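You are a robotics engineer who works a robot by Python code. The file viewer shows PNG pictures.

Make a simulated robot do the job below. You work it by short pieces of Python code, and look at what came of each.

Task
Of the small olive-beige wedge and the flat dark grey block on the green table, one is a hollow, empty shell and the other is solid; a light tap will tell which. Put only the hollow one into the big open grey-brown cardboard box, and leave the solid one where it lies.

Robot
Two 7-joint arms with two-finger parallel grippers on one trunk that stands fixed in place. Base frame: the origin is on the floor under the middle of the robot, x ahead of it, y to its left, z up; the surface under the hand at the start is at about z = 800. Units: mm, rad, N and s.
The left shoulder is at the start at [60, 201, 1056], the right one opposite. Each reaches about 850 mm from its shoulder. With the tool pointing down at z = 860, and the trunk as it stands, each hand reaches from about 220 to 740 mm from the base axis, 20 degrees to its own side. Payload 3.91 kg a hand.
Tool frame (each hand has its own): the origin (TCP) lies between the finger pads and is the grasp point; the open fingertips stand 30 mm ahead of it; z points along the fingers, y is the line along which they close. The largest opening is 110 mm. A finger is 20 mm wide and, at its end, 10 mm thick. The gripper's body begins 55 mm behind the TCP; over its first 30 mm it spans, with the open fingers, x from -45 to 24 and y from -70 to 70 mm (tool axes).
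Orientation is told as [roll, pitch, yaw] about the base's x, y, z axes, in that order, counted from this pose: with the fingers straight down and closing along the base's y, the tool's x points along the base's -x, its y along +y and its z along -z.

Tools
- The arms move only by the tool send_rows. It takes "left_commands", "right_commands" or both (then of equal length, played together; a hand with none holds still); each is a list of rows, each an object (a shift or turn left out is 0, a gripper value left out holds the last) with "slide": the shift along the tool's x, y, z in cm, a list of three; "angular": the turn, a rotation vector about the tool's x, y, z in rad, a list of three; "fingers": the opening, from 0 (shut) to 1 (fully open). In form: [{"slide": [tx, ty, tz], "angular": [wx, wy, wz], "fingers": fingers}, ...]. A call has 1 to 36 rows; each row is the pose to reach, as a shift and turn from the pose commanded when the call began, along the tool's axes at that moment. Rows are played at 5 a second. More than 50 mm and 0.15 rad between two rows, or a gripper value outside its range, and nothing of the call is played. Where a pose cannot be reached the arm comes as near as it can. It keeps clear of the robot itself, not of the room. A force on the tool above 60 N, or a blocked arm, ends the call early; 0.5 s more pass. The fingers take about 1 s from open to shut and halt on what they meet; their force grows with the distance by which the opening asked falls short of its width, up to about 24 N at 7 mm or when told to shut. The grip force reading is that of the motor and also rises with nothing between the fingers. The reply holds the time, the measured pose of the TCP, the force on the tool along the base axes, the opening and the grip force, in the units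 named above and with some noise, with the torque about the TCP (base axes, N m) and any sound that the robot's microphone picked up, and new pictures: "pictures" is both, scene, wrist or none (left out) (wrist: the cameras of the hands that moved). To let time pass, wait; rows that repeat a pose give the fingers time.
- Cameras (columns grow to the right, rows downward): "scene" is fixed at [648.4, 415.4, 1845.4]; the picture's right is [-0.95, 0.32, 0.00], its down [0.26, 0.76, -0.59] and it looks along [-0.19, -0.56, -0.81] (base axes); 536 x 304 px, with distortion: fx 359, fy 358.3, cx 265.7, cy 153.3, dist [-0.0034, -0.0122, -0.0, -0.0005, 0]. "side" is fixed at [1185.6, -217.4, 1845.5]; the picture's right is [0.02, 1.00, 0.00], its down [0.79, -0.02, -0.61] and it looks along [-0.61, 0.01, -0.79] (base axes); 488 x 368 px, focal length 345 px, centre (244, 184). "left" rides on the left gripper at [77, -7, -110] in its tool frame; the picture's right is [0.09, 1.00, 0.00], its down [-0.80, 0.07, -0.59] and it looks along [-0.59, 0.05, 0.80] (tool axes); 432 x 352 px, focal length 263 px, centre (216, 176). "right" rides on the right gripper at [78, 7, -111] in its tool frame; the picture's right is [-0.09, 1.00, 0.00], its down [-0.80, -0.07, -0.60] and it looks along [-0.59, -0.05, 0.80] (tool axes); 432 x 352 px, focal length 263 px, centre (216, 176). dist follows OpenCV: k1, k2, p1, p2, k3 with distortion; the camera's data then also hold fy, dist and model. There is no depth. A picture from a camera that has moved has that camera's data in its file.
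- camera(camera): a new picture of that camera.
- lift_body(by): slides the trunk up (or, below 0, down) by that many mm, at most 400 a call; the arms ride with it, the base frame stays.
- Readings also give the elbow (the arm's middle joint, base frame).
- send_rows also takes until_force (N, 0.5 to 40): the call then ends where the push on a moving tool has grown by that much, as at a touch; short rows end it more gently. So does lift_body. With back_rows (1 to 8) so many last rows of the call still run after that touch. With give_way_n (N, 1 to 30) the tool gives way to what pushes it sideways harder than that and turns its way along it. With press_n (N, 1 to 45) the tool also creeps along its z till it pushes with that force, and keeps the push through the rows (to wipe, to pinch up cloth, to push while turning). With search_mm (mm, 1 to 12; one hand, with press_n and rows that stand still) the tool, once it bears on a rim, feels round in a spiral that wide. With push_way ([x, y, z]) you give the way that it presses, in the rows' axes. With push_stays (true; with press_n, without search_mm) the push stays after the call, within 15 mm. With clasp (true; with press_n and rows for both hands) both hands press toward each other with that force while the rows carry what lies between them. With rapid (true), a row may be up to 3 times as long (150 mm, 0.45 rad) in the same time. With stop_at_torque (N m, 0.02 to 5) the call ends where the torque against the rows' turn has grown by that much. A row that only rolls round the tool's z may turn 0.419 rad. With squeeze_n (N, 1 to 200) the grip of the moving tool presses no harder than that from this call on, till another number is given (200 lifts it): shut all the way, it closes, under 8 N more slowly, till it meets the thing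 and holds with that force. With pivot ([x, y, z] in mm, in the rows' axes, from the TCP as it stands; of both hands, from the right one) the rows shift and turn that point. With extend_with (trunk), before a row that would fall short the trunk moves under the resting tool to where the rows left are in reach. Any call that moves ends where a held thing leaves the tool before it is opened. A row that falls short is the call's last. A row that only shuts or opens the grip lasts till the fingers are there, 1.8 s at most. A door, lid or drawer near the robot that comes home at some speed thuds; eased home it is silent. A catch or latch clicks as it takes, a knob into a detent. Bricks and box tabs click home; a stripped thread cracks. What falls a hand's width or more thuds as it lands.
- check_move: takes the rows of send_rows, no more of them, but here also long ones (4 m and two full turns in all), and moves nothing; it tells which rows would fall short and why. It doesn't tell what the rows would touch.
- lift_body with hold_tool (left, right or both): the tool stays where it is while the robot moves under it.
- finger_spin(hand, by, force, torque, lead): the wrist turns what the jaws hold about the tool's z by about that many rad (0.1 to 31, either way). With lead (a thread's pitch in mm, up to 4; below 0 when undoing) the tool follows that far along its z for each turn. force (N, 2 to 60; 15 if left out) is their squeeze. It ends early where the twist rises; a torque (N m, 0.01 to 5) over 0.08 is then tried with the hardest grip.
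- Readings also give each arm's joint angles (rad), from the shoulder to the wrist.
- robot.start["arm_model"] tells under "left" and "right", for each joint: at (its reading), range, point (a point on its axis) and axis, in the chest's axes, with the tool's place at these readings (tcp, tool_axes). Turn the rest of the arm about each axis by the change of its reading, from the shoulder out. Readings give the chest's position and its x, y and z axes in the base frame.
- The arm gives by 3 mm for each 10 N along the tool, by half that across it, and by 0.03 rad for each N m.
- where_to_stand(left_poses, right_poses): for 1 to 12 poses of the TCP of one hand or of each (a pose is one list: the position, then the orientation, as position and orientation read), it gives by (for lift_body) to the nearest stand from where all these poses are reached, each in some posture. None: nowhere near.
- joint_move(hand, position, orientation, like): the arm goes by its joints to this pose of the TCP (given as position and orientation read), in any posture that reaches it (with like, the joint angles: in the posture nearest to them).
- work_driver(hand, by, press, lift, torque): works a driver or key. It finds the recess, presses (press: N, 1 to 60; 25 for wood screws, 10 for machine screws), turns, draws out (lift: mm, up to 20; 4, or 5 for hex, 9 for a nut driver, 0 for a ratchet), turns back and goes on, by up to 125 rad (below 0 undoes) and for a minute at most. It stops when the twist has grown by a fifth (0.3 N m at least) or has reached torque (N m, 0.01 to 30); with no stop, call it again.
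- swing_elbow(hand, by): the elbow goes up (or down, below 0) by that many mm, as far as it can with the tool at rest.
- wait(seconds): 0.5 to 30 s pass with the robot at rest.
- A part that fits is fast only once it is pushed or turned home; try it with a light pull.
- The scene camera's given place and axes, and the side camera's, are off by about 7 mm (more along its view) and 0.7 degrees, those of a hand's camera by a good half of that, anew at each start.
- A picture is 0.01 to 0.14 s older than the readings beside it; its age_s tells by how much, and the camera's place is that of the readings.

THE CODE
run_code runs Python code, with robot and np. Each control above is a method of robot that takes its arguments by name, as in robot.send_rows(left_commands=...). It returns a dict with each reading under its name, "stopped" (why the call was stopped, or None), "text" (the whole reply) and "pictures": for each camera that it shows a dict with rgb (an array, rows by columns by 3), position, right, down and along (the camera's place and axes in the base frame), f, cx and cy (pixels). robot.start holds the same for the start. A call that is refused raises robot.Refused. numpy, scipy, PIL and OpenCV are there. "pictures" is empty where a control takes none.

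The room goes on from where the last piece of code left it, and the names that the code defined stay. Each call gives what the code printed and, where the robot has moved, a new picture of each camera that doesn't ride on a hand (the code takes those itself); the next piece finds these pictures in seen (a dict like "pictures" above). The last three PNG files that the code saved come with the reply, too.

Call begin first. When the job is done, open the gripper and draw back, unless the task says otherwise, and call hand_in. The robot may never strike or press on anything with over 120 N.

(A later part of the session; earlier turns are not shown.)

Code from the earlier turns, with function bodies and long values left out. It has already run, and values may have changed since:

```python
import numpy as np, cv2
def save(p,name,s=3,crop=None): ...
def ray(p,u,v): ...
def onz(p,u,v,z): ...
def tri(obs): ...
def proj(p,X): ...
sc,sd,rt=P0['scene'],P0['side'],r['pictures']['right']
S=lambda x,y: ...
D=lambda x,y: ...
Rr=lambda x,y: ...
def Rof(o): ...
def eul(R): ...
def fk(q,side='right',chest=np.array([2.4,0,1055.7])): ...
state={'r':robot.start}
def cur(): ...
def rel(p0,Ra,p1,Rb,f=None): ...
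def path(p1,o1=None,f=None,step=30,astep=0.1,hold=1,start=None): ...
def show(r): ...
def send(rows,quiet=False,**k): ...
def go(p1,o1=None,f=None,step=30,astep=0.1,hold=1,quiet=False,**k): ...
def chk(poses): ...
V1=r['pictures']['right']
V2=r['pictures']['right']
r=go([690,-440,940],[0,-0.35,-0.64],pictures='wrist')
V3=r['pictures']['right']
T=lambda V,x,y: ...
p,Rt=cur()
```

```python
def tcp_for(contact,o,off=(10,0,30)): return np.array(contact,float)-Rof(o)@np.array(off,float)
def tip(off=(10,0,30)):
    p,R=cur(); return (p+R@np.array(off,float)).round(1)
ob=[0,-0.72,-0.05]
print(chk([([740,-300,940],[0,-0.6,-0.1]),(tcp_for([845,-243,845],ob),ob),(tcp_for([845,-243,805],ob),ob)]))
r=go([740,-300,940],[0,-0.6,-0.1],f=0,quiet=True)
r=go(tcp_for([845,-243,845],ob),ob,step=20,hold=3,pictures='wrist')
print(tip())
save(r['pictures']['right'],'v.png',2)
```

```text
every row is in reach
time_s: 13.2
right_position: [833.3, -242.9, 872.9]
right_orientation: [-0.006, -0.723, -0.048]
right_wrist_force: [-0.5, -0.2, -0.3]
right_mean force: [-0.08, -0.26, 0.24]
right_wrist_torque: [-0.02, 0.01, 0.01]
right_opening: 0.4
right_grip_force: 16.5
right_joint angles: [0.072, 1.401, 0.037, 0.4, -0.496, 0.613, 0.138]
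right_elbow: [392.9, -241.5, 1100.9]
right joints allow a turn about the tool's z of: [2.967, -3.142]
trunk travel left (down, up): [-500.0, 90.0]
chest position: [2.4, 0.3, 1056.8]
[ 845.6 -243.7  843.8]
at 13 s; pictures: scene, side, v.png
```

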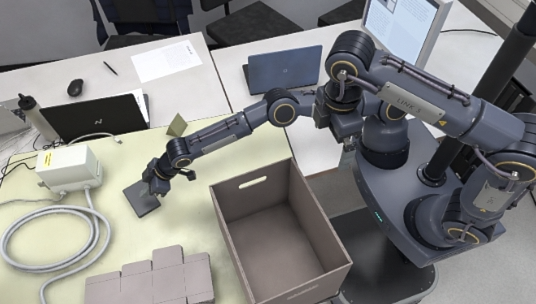

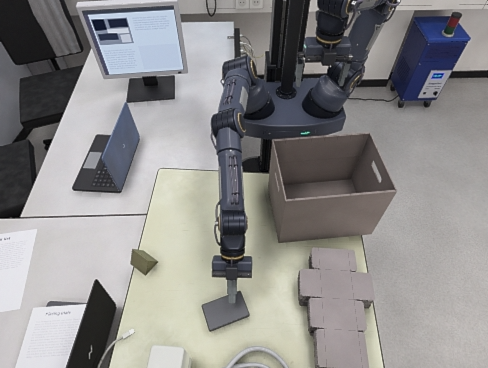

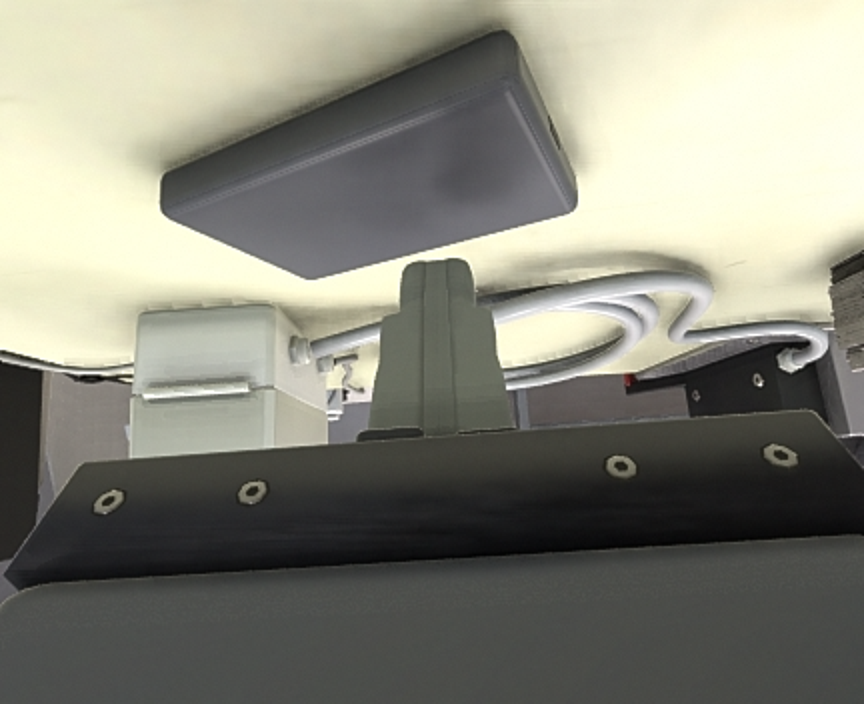

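```python
V4=r['pictures']['right']
print(proj(V4,[845,-243,815])*2)
p,R=cur()
rows=[rel(p,R,p+[0,0,-d],R) for d in np.arange(5,41,5)]
r=send(rows,until_force=3)
print(r['stopped'],tip())
touch_blk=cur()
r=go(cur()[0]+[0,0,15],hold=2)
```

```text
[424.19323159 170.91083103]
time_s: 15.2
right_position: [832.9, -243.2, 847.6]
right_orientation: [-0.005, -0.723, -0.048]
right_wrist_force: [-0.3, 0.6, 1.4]
right_wrist_torque: [0.0, -0.01, 0.01]
right_opening: 0.4
right_grip_force: 16.7
right_joint angles: [0.084, 1.445, 0.03, 0.391, -0.494, 0.576, 0.141]
right_elbow: [394.5, -240.5, 1086.1]
right joints allow a turn about the tool's z of: [2.967, -3.142]
trunk travel left (down, up): [-500.0, 90.0]
chest position: [2.3, 0.4, 1056.7]
stopped in row 8 (right hand): the force on the tool changed by as much as was asked; the commanded pose now lies on the row's line, as far along as the tool got
stopped in row 8 (right hand): the force on the tool changed by as much as was asked; the commanded pose now lies on the row's line, as far along as the tool got [ 845.2 -243.9  818.5]
time_s: 15.9
right_position: [832.6, -243.3, 862.7]
right_orientation: [-0.005, -0.723, -0.048]
right_wrist_force: [-0.7, -0.4, 0.5]
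right_mean force: [0.07, -0.07, 0.18]
right_wrist_torque: [0.02, -0.03, 0.02]
right_opening: 0.4
right_grip_force: 16.6
right_joint angles: [0.073, 1.414, 0.028, 0.407, -0.492, 0.593, 0.145]
right_elbow: [393.9, -242.1, 1097.9]
right joints allow a turn about the tool's z of: [2.967, -3.142]
trunk travel left (down, up): [-500.0, 90.0]
chest position: [2.5, 0.3, 1056.8]
at 16 s; pictures: scene, side
```

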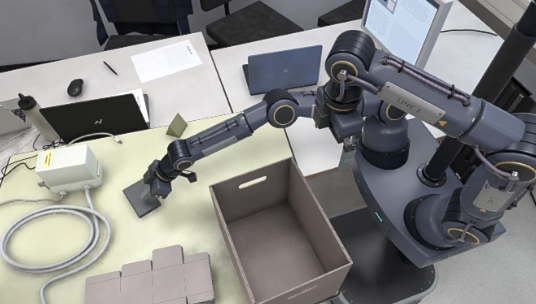

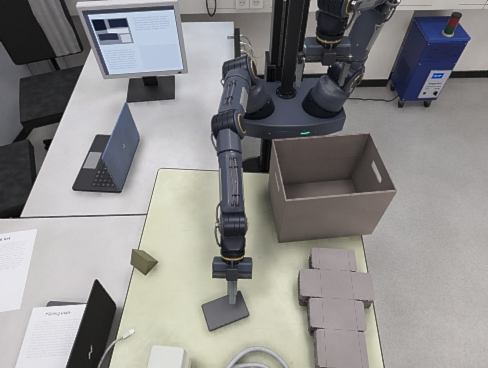

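```python
def tap(zc,over=2,up=15,**k):
    p,R=cur()
    a=np.array([p[0],p[1],zc+up]); b=np.array([p[0],p[1],zc-over])
    rows=[rel(p,R,x,R) for x in (a,a,b,b,a,a)]
    return send(rows,**k)
r=tap(847.6)
print(r.keys())
```

```text
time_s: 17.3
right_position: [832.9, -241.2, 862.1]
right_orientation: [-0.005, -0.723, -0.048]
right_wrist_force: [-0.5, 0.6, -0.9]
right_wrist_torque: [0.02, -0.01, 0.01]
right_opening: 0.4
right_grip_force: 16.6
right_joint angles: [0.072, 1.412, 0.023, 0.415, -0.49, 0.588, 0.148]
right_elbow: [395.0, -241.8, 1096.7]
right joints allow a turn about the tool's z of: [2.967, -3.142]
trunk travel left (down, up): [-500.0, 90.0]
chest position: [2.3, 0.3, 1056.8]
dict_keys(['stopped', 'text', 'time_s', 'left_position', 'left_orientation', 'left_wrist_force', 'left_wrist_torque', 'left_opening', 'left_grip_force', 'left_joint angles', 'left_elbow', 'right_position', 'right_orientation', 'right_wrist_force', 'right_wrist_torque', 'right_opening', 'right_grip_force', 'right_joint angles', 'right_elbow', "right joints allow a turn about the tool's z of", 'trunk travel left (down, up)', 'chest position', 'chest axes', 'pictures'])
at 17 s; pictures: scene, side
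```

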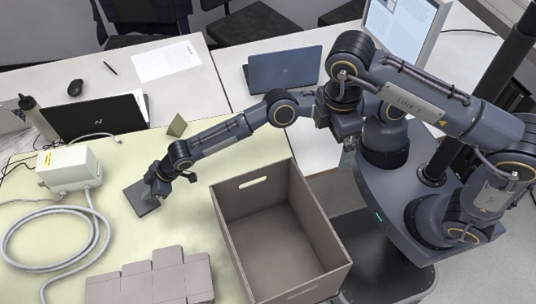

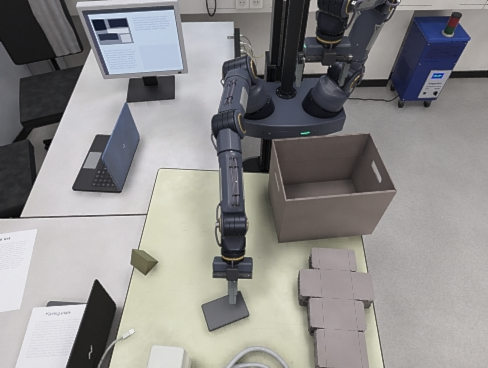

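```python
r=tap(847.6,over=4,up=30)
print(r['text'])
```

```text
time_s: 18.9
right_position: [829.3, -243.7, 875.5]
right_orientation: [-0.005, -0.723, -0.048]
right_wrist_force: [-0.1, 0.2, 0.1]
right_wrist_torque: [0.01, 0.02, -0.01]
right_opening: 0.4
right_grip_force: 16.5
right_joint angles: [0.066, 1.368, 0.014, 0.457, -0.483, 0.59, 0.152]
right_elbow: [389.4, -243.3, 1114.2]
right joints allow a turn about the tool's z of: [2.967, -3.316]
trunk travel left (down, up): [-500.0, 90.0]
chest position: [2.5, 0.2, 1056.8]
time_s: 18.9
left_position: [376.7, 17.3, 1264.0]
left_orientation: [0.002, 0.002, 0.0]
left_wrist_force: [-0.6, -0.2, 0.3]
left_wrist_torque: [0.03, 0.0, 0.0]
left_opening: 110.3
left_grip_force: 0.1
left_joint angles: [-0.833, 0.403, -0.072, 1.119, -0.232, 1.859, 0.723]
left_elbow: [148.4, 215.2, 1380.3]
right_position: [829.3, -243.7, 875.5]
right_orientation: [-0.005, -0.723, -0.048]
right_wrist_force: [-0.1, 0.2, 0.1]
right_wrist_torque: [0.01, 0.02, -0.01]
right_opening: 0.4
right_grip_force: 16.5
right_joint angles: [0.066, 1.368, 0.014, 0.457, -0.483, 0.59, 0.152]
right_elbow: [389.4, -243.3, 1114.2]
right joints allow a turn about the tool's z of: [2.967, -3.316]
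trunk travel left (down, up): [-500.0, 90.0]
chest position: [2.5, 0.2, 1056.8]
chest axes: [[1.0, 0.0, -0.0026], [0.0, 1.0, 0.0004], [0.0026, -0.0004, 1.0]]
at 19 s; pictures: scene, side
```

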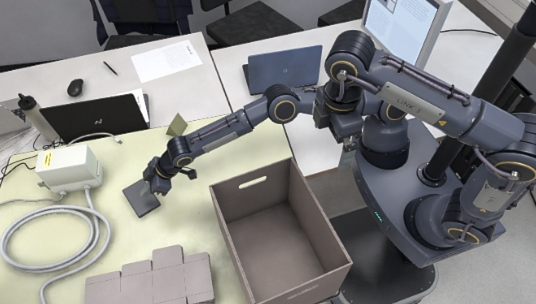

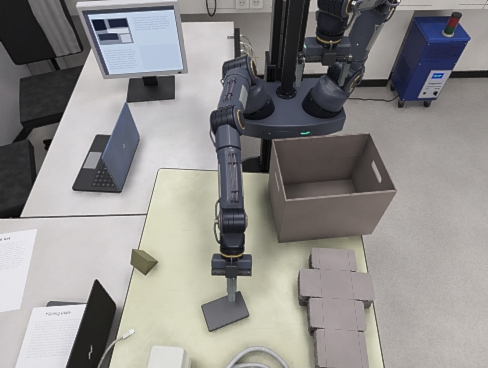

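```python
r=go([833,-243,860],ob,hold=2,quiet=True)
p,R=cur()
rows=[rel(p,R,p+[0,0,-d],R) for d in np.arange(2,25,2)]
r=send(rows,until_force=5,pictures='wrist')
print(tip())
save(r['pictures']['right'],'v.png',2)
w=robot.wait(seconds=0.5); state['r']=w; show(w)
r=go(cur()[0]+[0,0,20],hold=2,quiet=True)
```

```text
time_s: 22.3
right_position: [837.5, -242.0, 847.6]
right_orientation: [0.003, -0.726, -0.056]
right_wrist_force: [0.6, 0.5, 0.1]
right_wrist_torque: [-0.02, -0.01, -0.01]
right_opening: 0.4
right_grip_force: 16.4
right_joint angles: [0.084, 1.473, 0.033, 0.33, -0.468, 0.602, 0.113]
right_elbow: [395.3, -242.3, 1074.6]
right joints allow a turn about the tool's z of: [2.967, -3.142]
trunk travel left (down, up): [-500.0, 90.0]
chest position: [2.3, 0.3, 1056.8]
stopped in row 10 (right hand): the force on the tool changed by as much as was asked; the commanded pose now lies on the row's line, as far along as the tool got
[ 849.9 -242.6  818.5]
time_s: 22.8
right_position: [837.4, -242.0, 847.6]
right_orientation: [0.003, -0.726, -0.056]
right_wrist_force: [0.7, 0.3, 0.2]
right_mean force: [0.89, -0.57, 1.31]
right_wrist_torque: [0.01, -0.01, -0.01]
right_opening: 0.4
right_grip_force: 16.6
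right_joint angles: [0.084, 1.473, 0.031, 0.33, -0.468, 0.602, 0.113]
right_elbow: [395.3, -242.3, 1074.6]
trunk travel left (down, up): [-500.0, 90.0]
chest position: [2.4, 0.3, 1056.8]
at 24 s; pictures: scene, side, v.png
```

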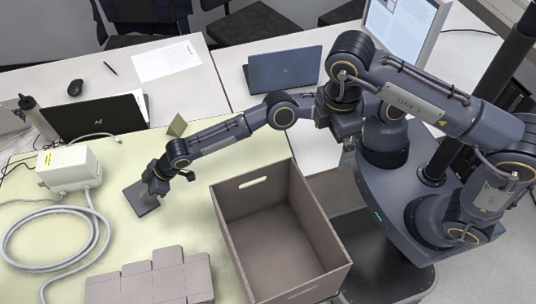

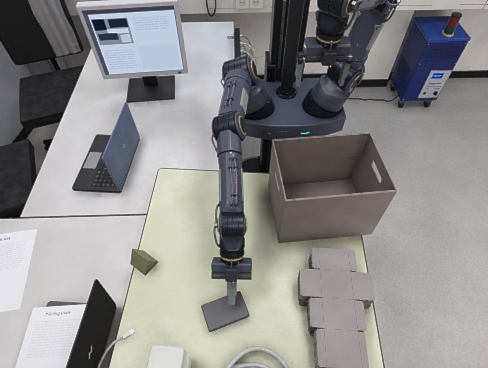

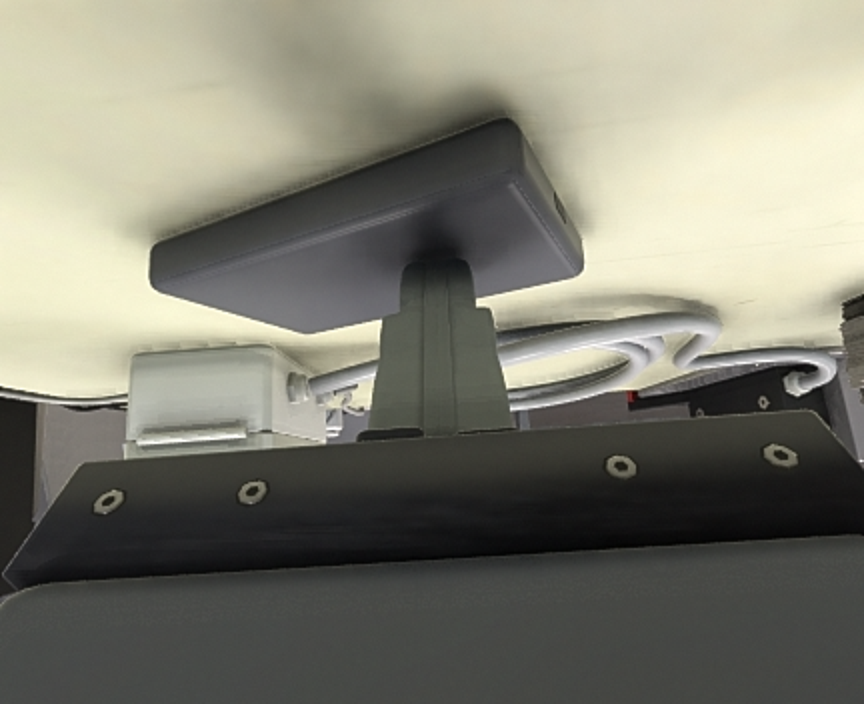

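```python
def settle(t=0.6):
    w=robot.wait(seconds=t); state['r']=w; return w
settle()
r=go([835,-243,847.6+35],ob,hold=3,quiet=True); settle(); print(cur()[0])
def tap2(zc,hs,**k):
    p,R=cur()
    rows=[rel(p,R,[p[0],p[1],zc+h],R) for h in hs]
    return send(rows,**k)
r=tap2(847.6,[14,-7,-7,14,35,35,35])
```

```text
[ 833.6 -243.1  882.3]
time_s: 27.4
right_position: [833.4, -240.4, 882.3]
right_orientation: [0.005, -0.72, -0.055]
right_wrist_force: [-0.6, -0.1, 0.0]
right_mean force: [-0.09, -0.01, 0.31]
right_wrist_torque: [0.02, 0.0, 0.0]
right_opening: 0.4
right_grip_force: 17.3
right_joint angles: [0.061, 1.386, 0.017, 0.4, -0.461, 0.63, 0.129]
right_elbow: [393.5, -239.1, 1105.2]
right joints allow a turn about the tool's z of: [2.967, -3.142]
trunk travel left (down, up): [-500.0, 90.0]
chest position: [2.4, 0.3, 1056.8]
at 27 s; pictures: scene, side
```

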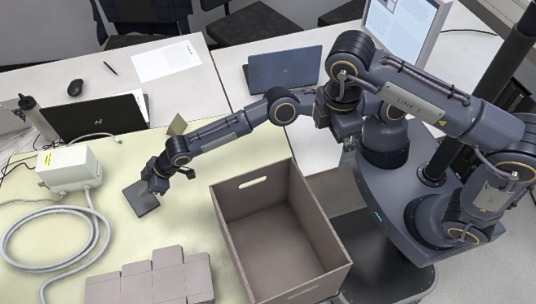

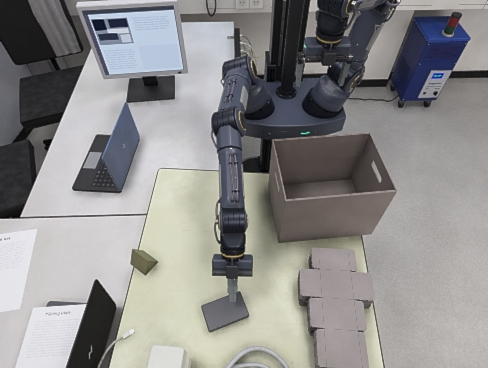

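```python
print(r['text']); print(list(r.keys()))
ow=[0,-0.35,-0.66]
def show(r):
    skip=('left_position','left_orientation','left_wrist','left_mean','left_opening','left_grip','left_joint','left_elbow','chest axes','trunk travel','right joints allow')
    print('\n'.join(l for l in r['text'].split('\n') if not l.startswith(skip)))
ridge=np.array([705,-517,863.])
tw=ridge-Rof(ow)@np.array([0,0,30.])
print(tw,chk([([740,-360,960],[0,-0.5,-0.3]),(tw+[0,0,50],ow),(tw+[0,0,-10],ow)]))
go([740,-360,960],[0,-0.5,-0.3],quiet=True)
r=go(tw+[0,0,50],ow,hold=3,pictures='wrist')
V5=r['pictures']['right']; save(V5,'v.png',3)
```

```text
time_s: 27.4
left_position: [376.4, 17.3, 1264.1]
left_orientation: [0.002, 0.002, 0.0]
left_wrist_force: [-0.6, -0.3, -0.3]
left_mean force: [-0.31, -0.14, 0.21]
left_wrist_torque: [-0.01, -0.03, 0.0]
left_opening: 110.3
left_grip_force: 0.1
left_joint angles: [-0.833, 0.403, -0.072, 1.119, -0.232, 1.859, 0.723]
left_elbow: [148.4, 215.2, 1380.3]
right_position: [833.4, -240.4, 882.3]
right_orientation: [0.005, -0.72, -0.055]
right_wrist_force: [-0.6, -0.1, 0.0]
right_mean force: [-0.09, -0.01, 0.31]
right_wrist_torque: [0.02, 0.0, 0.0]
right_opening: 0.4
right_grip_force: 17.3
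right_joint angles: [0.061, 1.386, 0.017, 0.4, -0.461, 0.63, 0.129]
right_elbow: [393.5, -239.1, 1105.2]
right joints allow a turn about the tool's z of: [2.967, -3.142]
trunk travel left (down, up): [-500.0, 90.0]
chest position: [2.4, 0.3, 1056.8]
chest axes: [[1.0, 0.0, -0.0025], [0.0, 1.0, 0.0004], [0.0025, -0.0004, 1.0]]
['stopped', 'text', 'time_s', 'left_position', 'left_orientation', 'left_wrist_force', 'left_mean force', 'left_wrist_torque', 'left_opening', 'left_grip_force', 'left_joint angles', 'left_elbow', 'right_position', 'right_orientation', 'right_wrist_force', 'right_mean force', 'right_wrist_torque', 'right_opening', 'right_grip_force', 'right_joint angles', 'right_elbow', "right joints allow a turn about the tool's z of", 'trunk travel left (down, up)', 'chest position', 'chest axes', 'pictures']
[ 696.87340188 -510.69290727  891.18118139] every row is in reach
time_s: 31.6
right_position: [698.5, -511.8, 943.1]
right_orientation: [0.003, -0.353, -0.662]
right_wrist_force: [0.4, 0.0, 0.7]
right_mean force: [-0.59, -0.1, -0.12]
right_wrist_torque: [-0.03, -0.02, -0.05]
right_opening: 0.4
right_grip_force: 17.0
right_joint angles: [0.351, 1.157, -0.098, 0.312, -0.332, 1.197, 0.29]
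right_elbow: [347.5, -347.2, 1146.0]
chest position: [2.5, -0.9, 1055.2]
at 32 s; pictures: scene, side, v.png
```

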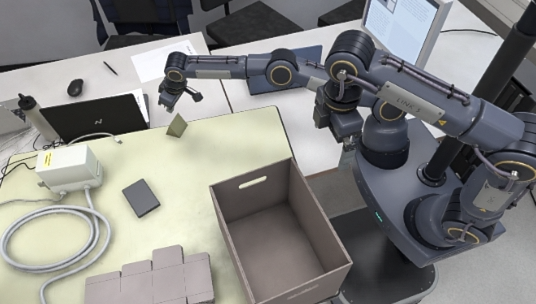

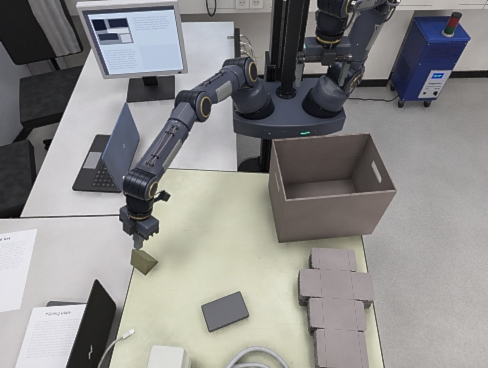

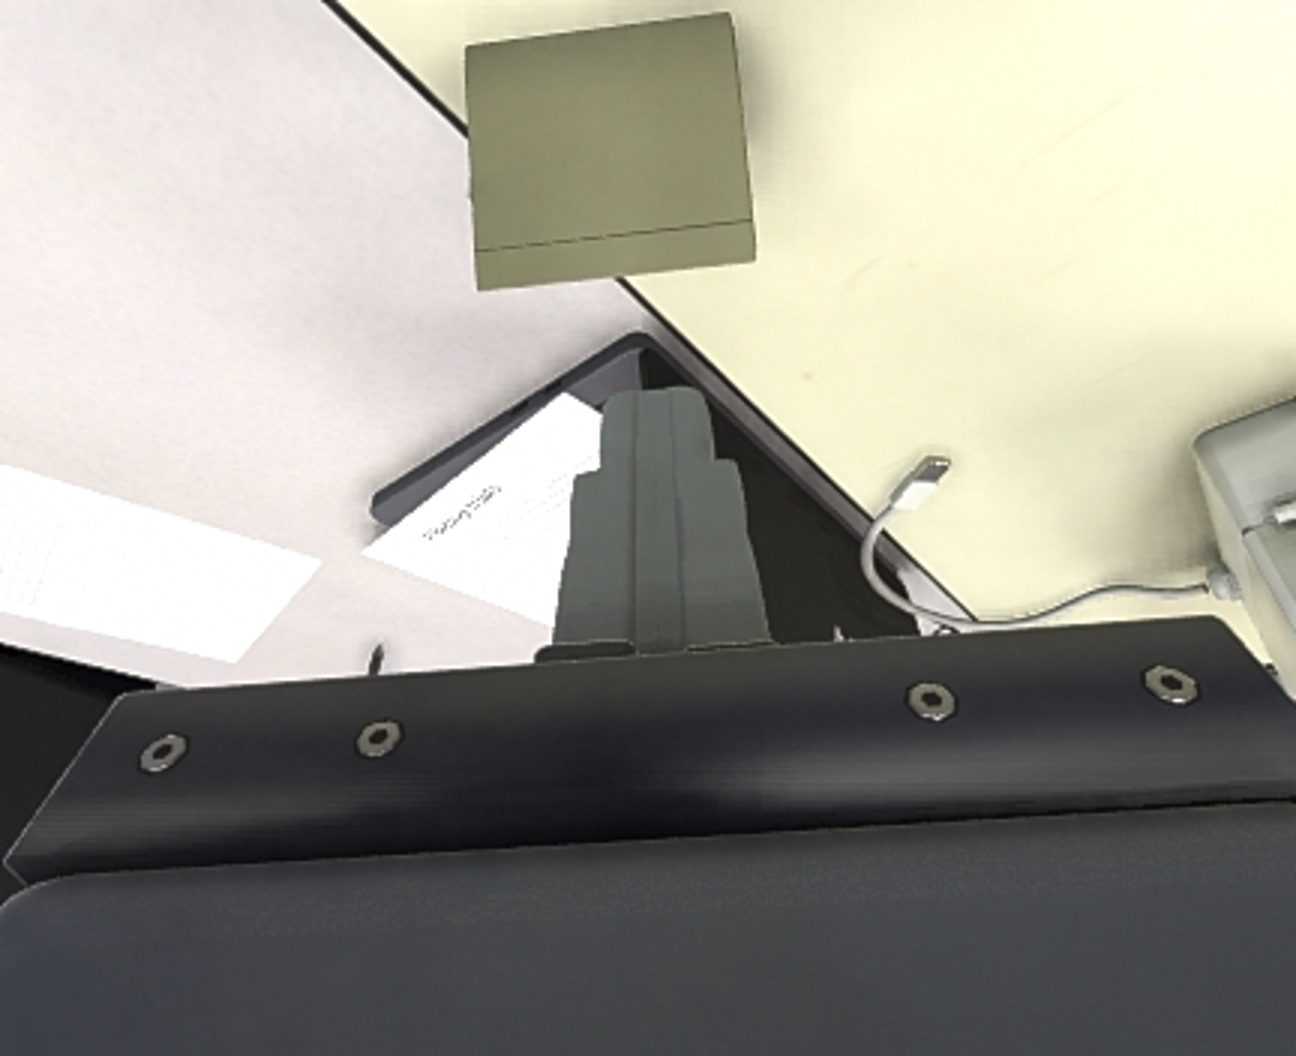

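```python
A=tri([T(V1,545,437),T(V3,574,424),T(V5,756,261)]);B=tri([T(V1,384,411),T(V5,478,291)])
print('ridge +y',A,'ridge -y',B)
print('base +y near',tri([T(V1,561,299),T(V3,561,212),T(V5,731,12)]))
print('base -y near',tri([T(V1,406,269),T(V3,343,234),T(V5,466,46)]))
for z in (800,803):
    print('edge',z,[onz(*T(V5,*a),z).round(1) for a in ((328,0),(467,133),(620,278),(975,620))])
    print('base',[onz(*T(V5,*a),z).round(1) for a in ((731,12),(466,46))])
for z in (858,862,866):
    print(z,[onz(*T(V5,*a),z).round(1) for a in ((756,261),(478,291))])
print(tip((0,0,30)),tip((10,0,30)),tip((-10,0,30)))
```

```text
ridge +y (array([ 726.7, -499.2,  858.9]), [0.3, 0.1, 0.2]) ridge -y (array([ 685.4, -556.7,  857.6]), [0.2, 0.2])
base +y near (array([ 702.3, -481.5,  798.1]), [0.4, 0.1, 0.3])
base -y near (array([ 660.8, -538.3,  797.4]), [0.8, 0.3, 0.7])
edge 800 [array([ 630. , -552.4,  800. ]), array([ 674.5, -555.4,  800. ]), array([ 741.5, -559.6,  800. ]), array([1089.5, -584.3,  800. ])]
base [array([ 701.6, -480.8,  800. ]), array([ 660.1, -536.4,  800. ])]
edge 803 [array([ 629.8, -550.8,  803. ]), array([ 673.6, -553.8,  803. ]), array([ 739.7, -557.9,  803. ]), array([1083.1, -582.3,  803. ])]
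base [array([ 700.4, -480.2,  803. ]), array([ 659.5, -535. ,  803. ])]
858 [array([ 727.3, -499.3,  858. ]), array([ 685.1, -556.1,  858. ])]
862 [array([ 724.5, -497.8,  862. ]), array([ 683.3, -553.1,  862. ])]
866 [array([ 721.6, -496.2,  866. ]), array([ 681.5, -550.2,  866. ])]
[ 706.7 -518.1  914.9] [ 699.3 -512.3  911.5] [ 714.1 -523.9  918.4]
at 32 s; pictures: none, as the robot has not moved
```

```python
ow=[0,-0.35,-0.627]
ridge=np.array([711,-521,858.])
tw=ridge-Rof(ow)@np.array([0,0,30.])
go(tw+[0,0,20],ow,step=15,hold=3,quiet=True); settle()
print(tip((0,0,30)))
go(tw+[0,0,12],ow,step=15,hold=3,quiet=True); settle()
print(tip((0,0,30)))
p,R=cur()
rows=[rel(p,R,p+[0,0,-d],R) for d in np.arange(2,21,2)]
r=send(rows,until_force=2.5,pictures='wrist')
print(tip((0,0,30)))
zw=cur()[0][2]
save(r['pictures']['right'],'v.png',2)
show(settle(0.5))
r=go(cur()[0]+[0,0,25],hold=3,quiet=False)
```

```text
[ 709.  -519.   876.5]
[ 712.9 -523.1  869.4]
time_s: 36.9
right_position: [702.4, -515.6, 891.8]
right_orientation: [0.001, -0.349, -0.624]
right_wrist_force: [0.4, -0.4, 0.5]
right_wrist_torque: [0.0, 0.0, 0.02]
right_opening: 0.4
right_grip_force: 17.2
right_joint angles: [0.389, 1.269, -0.084, 0.23, -0.318, 1.159, 0.232]
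right_elbow: [361.3, -353.3, 1107.7]
chest position: [2.5, -0.9, 1055.2]
stopped in row 6 (right hand): the force on the tool changed by as much as was asked; the commanded pose now lies on the row's line, as far along as the tool got
[ 710.7 -521.6  863.6]
time_s: 37.4
right_position: [702.4, -515.6, 891.8]
right_orientation: [0.0, -0.349, -0.624]
right_wrist_force: [-0.2, -0.3, 2.5]
right_mean force: [0.47, -0.49, 1.46]
right_wrist_torque: [0.0, -0.03, 0.03]
right_opening: 0.4
right_grip_force: 16.7
right_joint angles: [0.389, 1.269, -0.084, 0.23, -0.318, 1.159, 0.232]
right_elbow: [361.3, -353.3, 1107.7]
chest position: [2.5, -0.9, 1055.2]
time_s: 38.4
right_position: [704.3, -516.3, 917.6]
right_orientation: [0.002, -0.346, -0.626]
right_wrist_force: [-0.3, 0.7, 0.5]
right_mean force: [-0.32, -0.13, 0.03]
right_wrist_torque: [-0.01, -0.06, -0.02]
right_opening: 0.4
right_grip_force: 17.0
right_joint angles: [0.379, 1.255, -0.084, 0.183, -0.316, 1.223, 0.22]
right_elbow: [356.8, -346.3, 1115.7]
chest position: [2.6, -0.9, 1055.2]
at 38 s; pictures: scene, side, v.png
```

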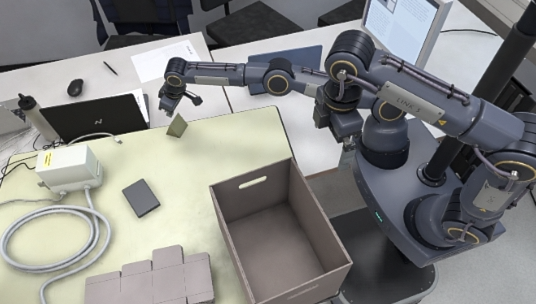

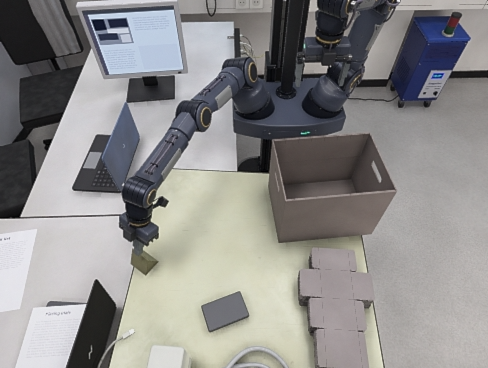

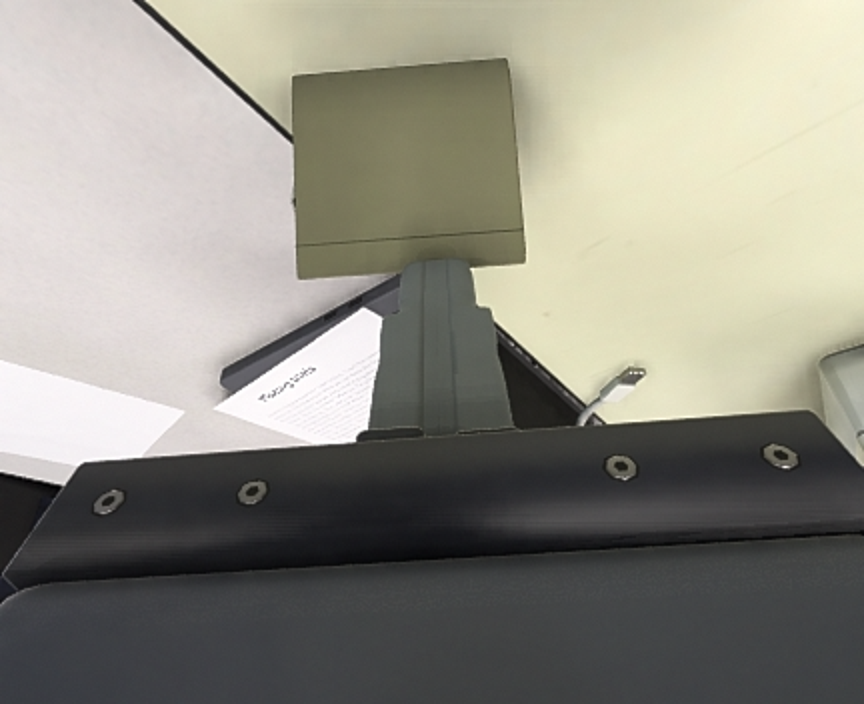

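```python
pw=np.array([702.4,-515.6,0])+5*np.array([-0.81,0.587,0]); zw=890.0
go(pw+[0,0,zw+30],ow,hold=3,quiet=True); settle(); print(cur()[0])
r=tap2(zw,[13,-5,-5,13,30,30,30],pictures='wrist')
save(r['pictures']['right'],'v.png',2)
```

```text
[ 696.5 -513.   918.3]
time_s: 41.4
right_position: [696.3, -512.8, 923.9]
right_orientation: [-0.003, -0.355, -0.623]
right_wrist_force: [-0.4, -0.1, -0.1]
right_mean force: [-0.04, 0.11, 0.81]
right_wrist_torque: [0.03, 0.02, 0.0]
right_opening: 0.4
right_grip_force: 16.9
right_joint angles: [0.361, 1.155, -0.101, 0.374, -0.325, 1.131, 0.258]
right_elbow: [350.9, -349.1, 1147.2]
chest position: [2.6, -1.0, 1055.2]
at 41 s; pictures: scene, side, v.png
```

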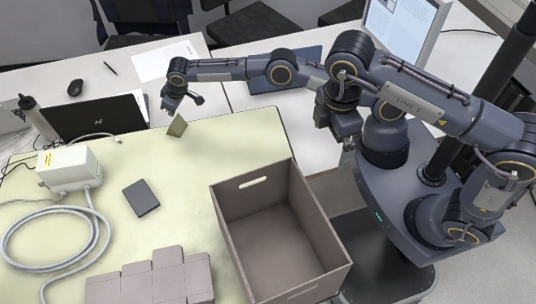

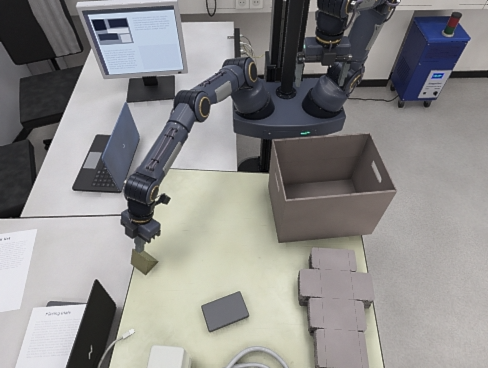

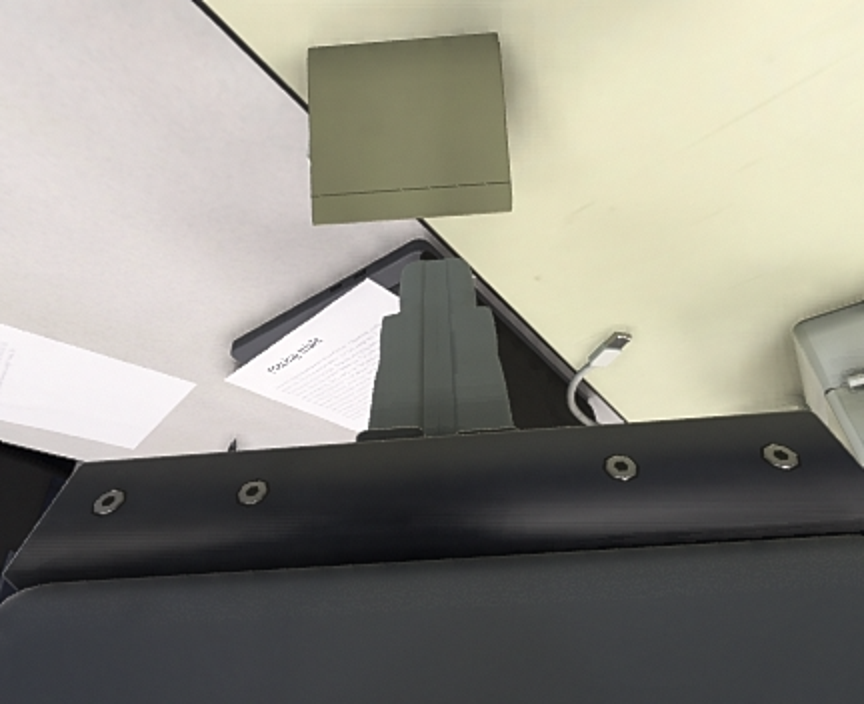

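```python
import time
go(cur()[0]+[-10,7,30],hold=3,quiet=True); settle()
for d in (40,-40,10,-10,40,-40):
    w=settle(0.5); t0=w['time_s']; p,R=cur()
    r=send([rel(p,R,p+[0,0,d],R)],quiet=True); p1=cur()[0]
    w=settle(0.5)
    print(d, round(r['time_s']-t0,2), (p1-p).round(1), round(w['time_s']-r['time_s'],2),(cur()[0]-p).round(1))
```

```text
40 0.9 [ 0.8  1.1 41. ] 0.5 [ 0.8  1.  40.9]
-40 0.6 [ -3.5  -0.4 -39.9] 0.5 [ -3.9  -0.6 -38. ]
10 0.5 [ 0.6 -0.4  8. ] 0.5 [ 0.7 -0.3  7.5]
-10 0.5 [  1.1  -0.5 -10.1] 0.5 [  1.   -0.4 -10. ]
40 0.7 [ 1.   0.6 40.5] 0.5 [ 0.9  1.1 40.2]
-40 0.6 [ -1.4   1.7 -39.9] 0.5 [ -1.   2. -40.]
at 53 s; pictures: scene, side
```

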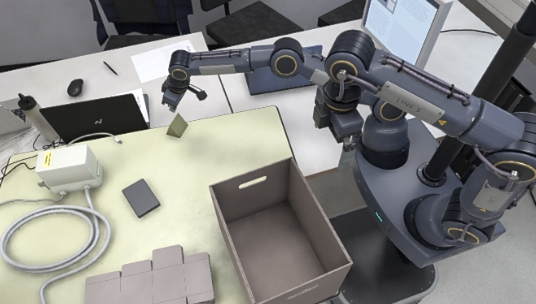

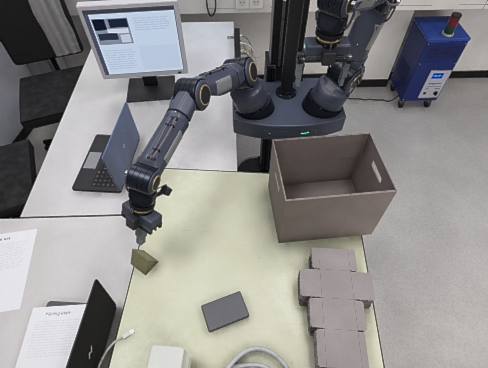

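```python
LOG=[]
STD=('time_s','left_','right_position','right_orientation','right_wrist','right_mean','right_opening','right_grip','right_joint','right_elbow','right joints allow','trunk travel','chest ')
def extra(r):
    return [l for l in r['text'].split('\n') if not l.startswith(STD)]
def send(rows,quiet=False,**k):
    r=robot.send_rows(right_commands=rows,**k); state['r']=r; LOG.append(r['text'])
    if not quiet: show(r)
    elif extra(r): print('EXTRA',extra(r))
    return r
def settle(t=0.6):
    w=robot.wait(seconds=t); state['r']=w; LOG.append(w['text'])
    if extra(w): print('EXTRA',extra(w))
    return w
go([740,-360,960],[0,-0.5,-0.3],quiet=True)
ob=[0,-0.75,-0.05]
pb=tcp_for([846,-243,818.5],ob); zb=pb[2]
go(pb+[0,0,40],ob,step=20,hold=3,quiet=True); settle(); print(cur()[0],pb)
r=tap2(zb,[-6])
print(tip())
r=send([rel(*cur(),cur()[0]+[0,0,d],cur()[1]) for d in (25,46,46,46)])
```

```text
[ 830.9 -240.   886.4] [ 832.88413781 -242.34365985  847.26705367]
time_s: 59.0
right_position: [833.6, -238.9, 846.8]
right_orientation: [-0.002, -0.754, -0.045]
right_wrist_force: [0.0, -0.3, 6.1]
right_wrist_torque: [0.0, -0.07, -0.02]
right_opening: 0.4
right_grip_force: 17.0
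right_joint angles: [0.068, 1.429, -0.049, 0.44, -0.414, 0.51, 0.133]
right_elbow: [390.2, -238.1, 1091.8]
chest position: [2.8, -0.2, 1056.0]
[ 846.8 -239.6  818.1]
time_s: 59.8
right_position: [832.5, -241.3, 889.2]
right_orientation: [-0.001, -0.745, -0.044]
right_wrist_force: [-0.9, 0.0, 0.1]
right_mean force: [-0.19, 0.15, 0.05]
right_wrist_torque: [0.0, 0.0, 0.0]
right_opening: 0.4
right_grip_force: 16.7
right_joint angles: [0.044, 1.346, -0.047, 0.478, -0.407, 0.565, 0.129]
right_elbow: [388.0, -242.4, 1123.3]
chest position: [3.4, -0.4, 1055.8]
at 60 s; pictures: scene, side
```

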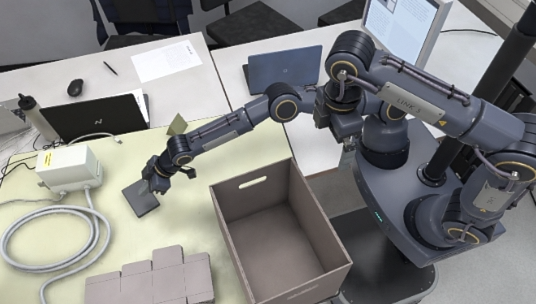

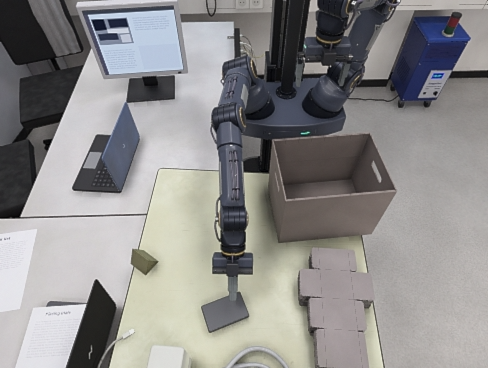

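```python
go(pb+[0,0,35],ob,step=20,hold=2,quiet=True); settle(); print(cur()[0],pb)
r=tap2(zb,[-12,-12,30,35,35])
```

```text
[ 833.1 -240.6  881.6] [ 832.88413781 -242.34365985  847.26705367]
time_s: 62.4
right_position: [834.5, -241.4, 880.8]
right_orientation: [-0.005, -0.751, -0.052]
right_wrist_force: [-0.8, -0.4, 0.8]
right_wrist_torque: [0.02, -0.03, 0.04]
right_opening: 0.4
right_grip_force: 17.3
right_joint angles: [0.047, 1.368, -0.059, 0.459, -0.403, 0.555, 0.138]
right_elbow: [392.5, -236.3, 1117.3]
chest position: [3.4, -0.4, 1055.7]
at 62 s; pictures: scene, side
```

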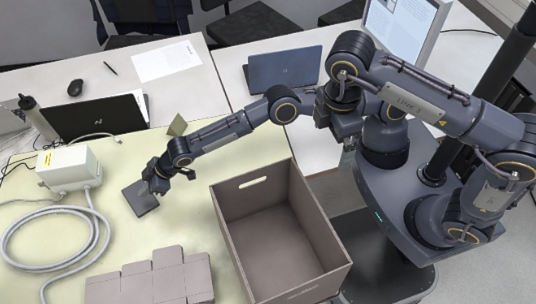

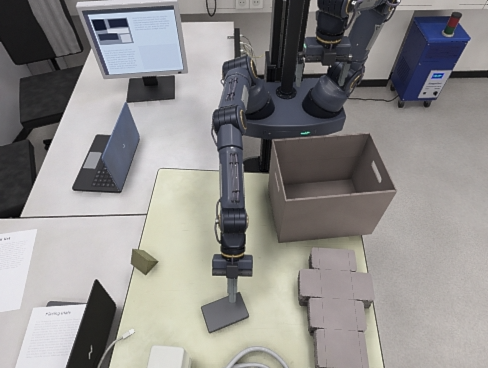

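```python
go([740,-360,960],[0,-0.5,-0.3],quiet=True)
go(pw+[0,0,zw+50],ow,hold=2,quiet=True)
go(pw+[0,0,zw+35],ow,hold=3,quiet=True); settle(); print(cur()[0],pw)
r=tap2(zw,[-10,-10,30,35,35],pictures='wrist')
save(r['pictures']['right'],'v.png',2)
```

```text
[ 697.8 -514.7  925.1] [ 698.35  -512.665    0.   ]
time_s: 69.1
right_position: [699.5, -515.8, 924.2]
right_orientation: [-0.005, -0.351, -0.626]
right_wrist_force: [-0.1, 1.0, 1.1]
right_wrist_torque: [0.02, 0.01, -0.03]
right_opening: 0.4
right_grip_force: 17.4
right_joint angles: [0.368, 1.196, -0.101, 0.291, -0.316, 1.176, 0.243]
right_elbow: [353.2, -350.0, 1133.1]
chest position: [1.8, -1.4, 1055.9]
at 69 s; pictures: scene, side, v.png
```

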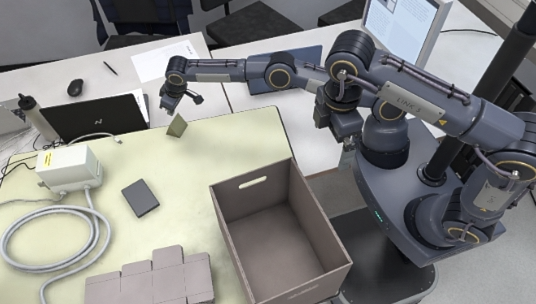

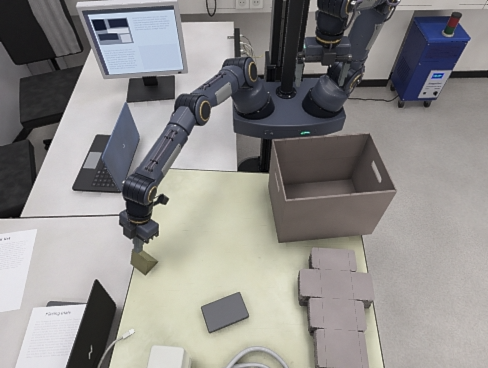

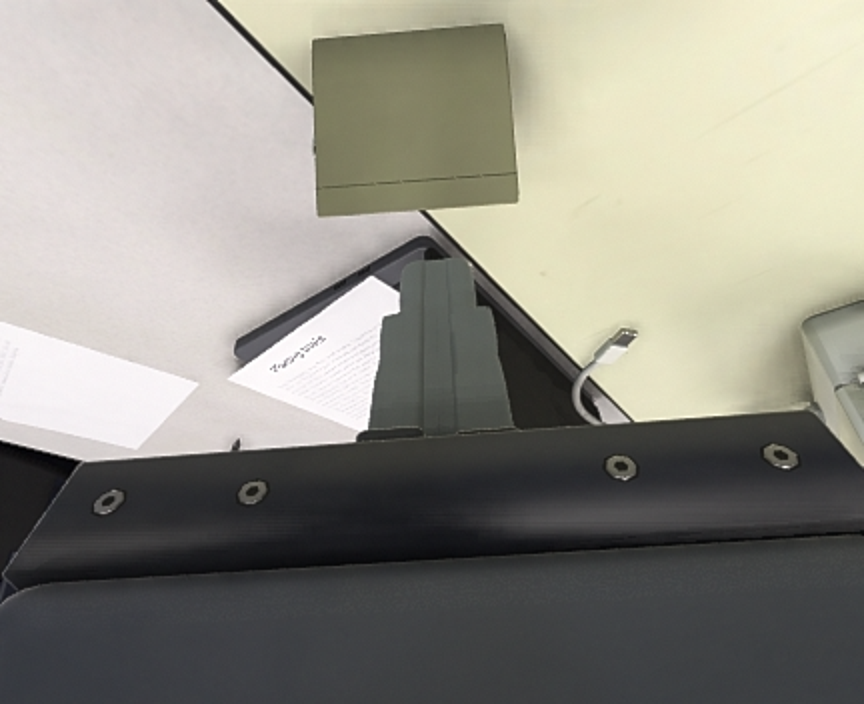

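```python
go(cur()[0]+[-20,10,30],ow,f=1,hold=2,quiet=True)
print(chk([([630,-600,920],[0,-0.4,0.0])]))
r=go([630,-590,920],[0,-0.4,0.0],f=1,hold=3,pictures='wrist')
V6=r['pictures']['right']; save(V6,'v.png',3)
for i in range(4):
    w=settle(2.0); print(w['right_mean force'])
```

```text
every row is in reach
time_s: 72.8
right_position: [630.1, -589.1, 921.0]
right_orientation: [0.002, -0.396, -0.004]
right_wrist_force: [0.5, 0.9, 0.8]
right_mean force: [0.0, -0.1, 0.13]
right_wrist_torque: [-0.02, -0.05, -0.03]
right_opening: 109.5
right_grip_force: 0.0
right_joint angles: [0.66, 1.009, 0.169, 0.555, -0.209, 1.061, -0.621]
right_elbow: [286.9, -425.8, 1170.1]
chest position: [2.2, -2.4, 1057.9]
[-0.01, -0.04, -0.2]
[-0.12, -0.14, 0.15]
[-0.1, 0.02, -0.02]
[-0.17, 0.16, 0.01]
at 81 s; pictures: scene, side, v.png
```

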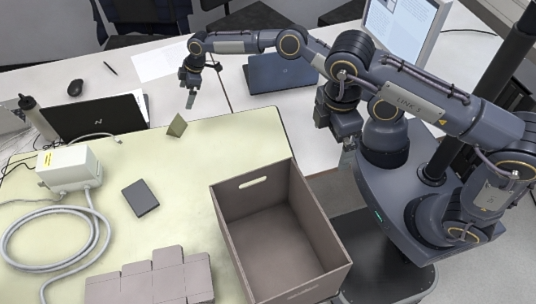

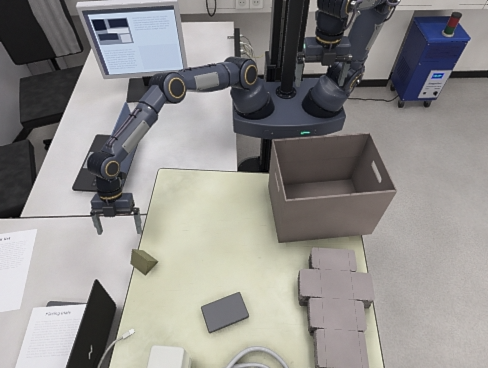

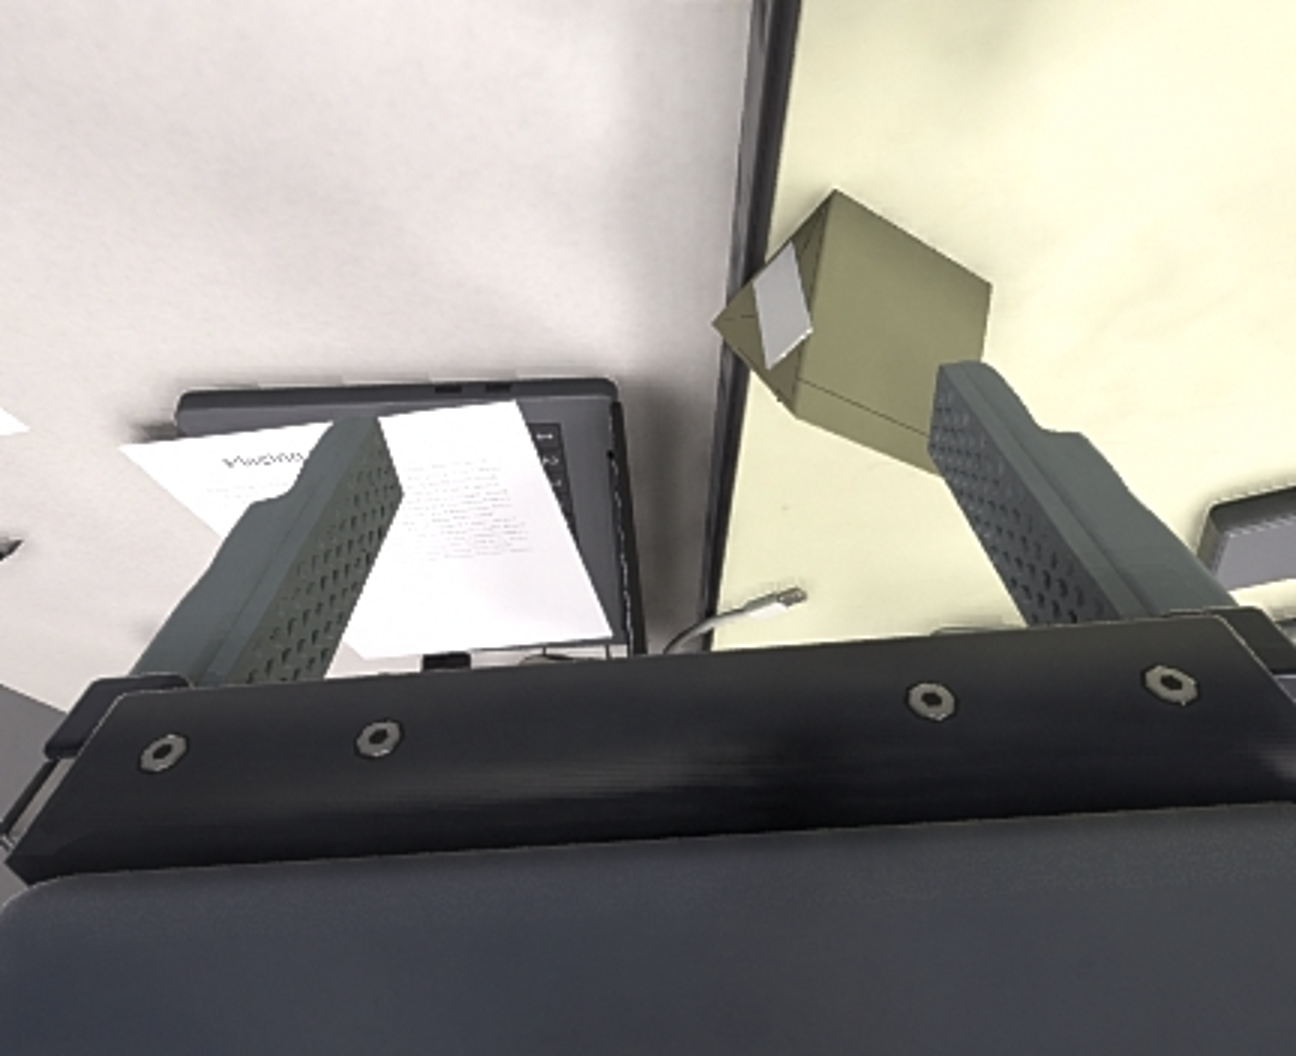

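```python
print(tri([T(V6,835,188),T(V5,466,46),T(V3,343,234)]),tri([T(V6,992,286),T(V5,731,12),T(V3,561,212)]),tri([T(V6,797,417),T(V5,478,291)]),onz(*T(V6,712,323),800))
og=[0,-0.42,-0.627]
ex=np.array([0.81,-0.587,0]); ey=np.array([0.587,0.81,0])
cw=np.array([702,-525,0.])
pg=cw-7*ex+[0,0,841]
print(chk([(pg+[0,0,85]-20*ex,og),(pg,og)]))
r=go(pg+[0,0,85]-20*ex,og,hold=2,quiet=True)
r=go(pg+[0,0,50]-15*ex,og,step=15,hold=3,pictures='wrist')
save(r['pictures']['right'],'v.png',2)
```

```text
(array([ 659.3, -535. ,  801.1]), [1.6, 0.9, 0.8]) (array([ 700.7, -479.9,  800.9]), [1.1, 0.8, 0.4]) (array([ 682.1, -551.6,  862.3]), [1.3, 1.3]) [ 705.807516   -569.17432338  800.        ]
every row is in reach
time_s: 84.5
right_position: [684.7, -512.8, 891.4]
right_orientation: [-0.001, -0.42, -0.623]
right_wrist_force: [1.0, 0.4, -0.8]
right_mean force: [0.29, -0.45, -0.22]
right_wrist_torque: [-0.01, -0.03, -0.02]
right_opening: 109.5
right_grip_force: 0.0
right_joint angles: [0.351, 1.066, -0.166, 0.679, -0.314, 0.852, 0.312]
right_elbow: [341.2, -351.3, 1173.1]
chest position: [2.4, -2.0, 1057.9]
at 85 s; pictures: scene, side, v.png
```

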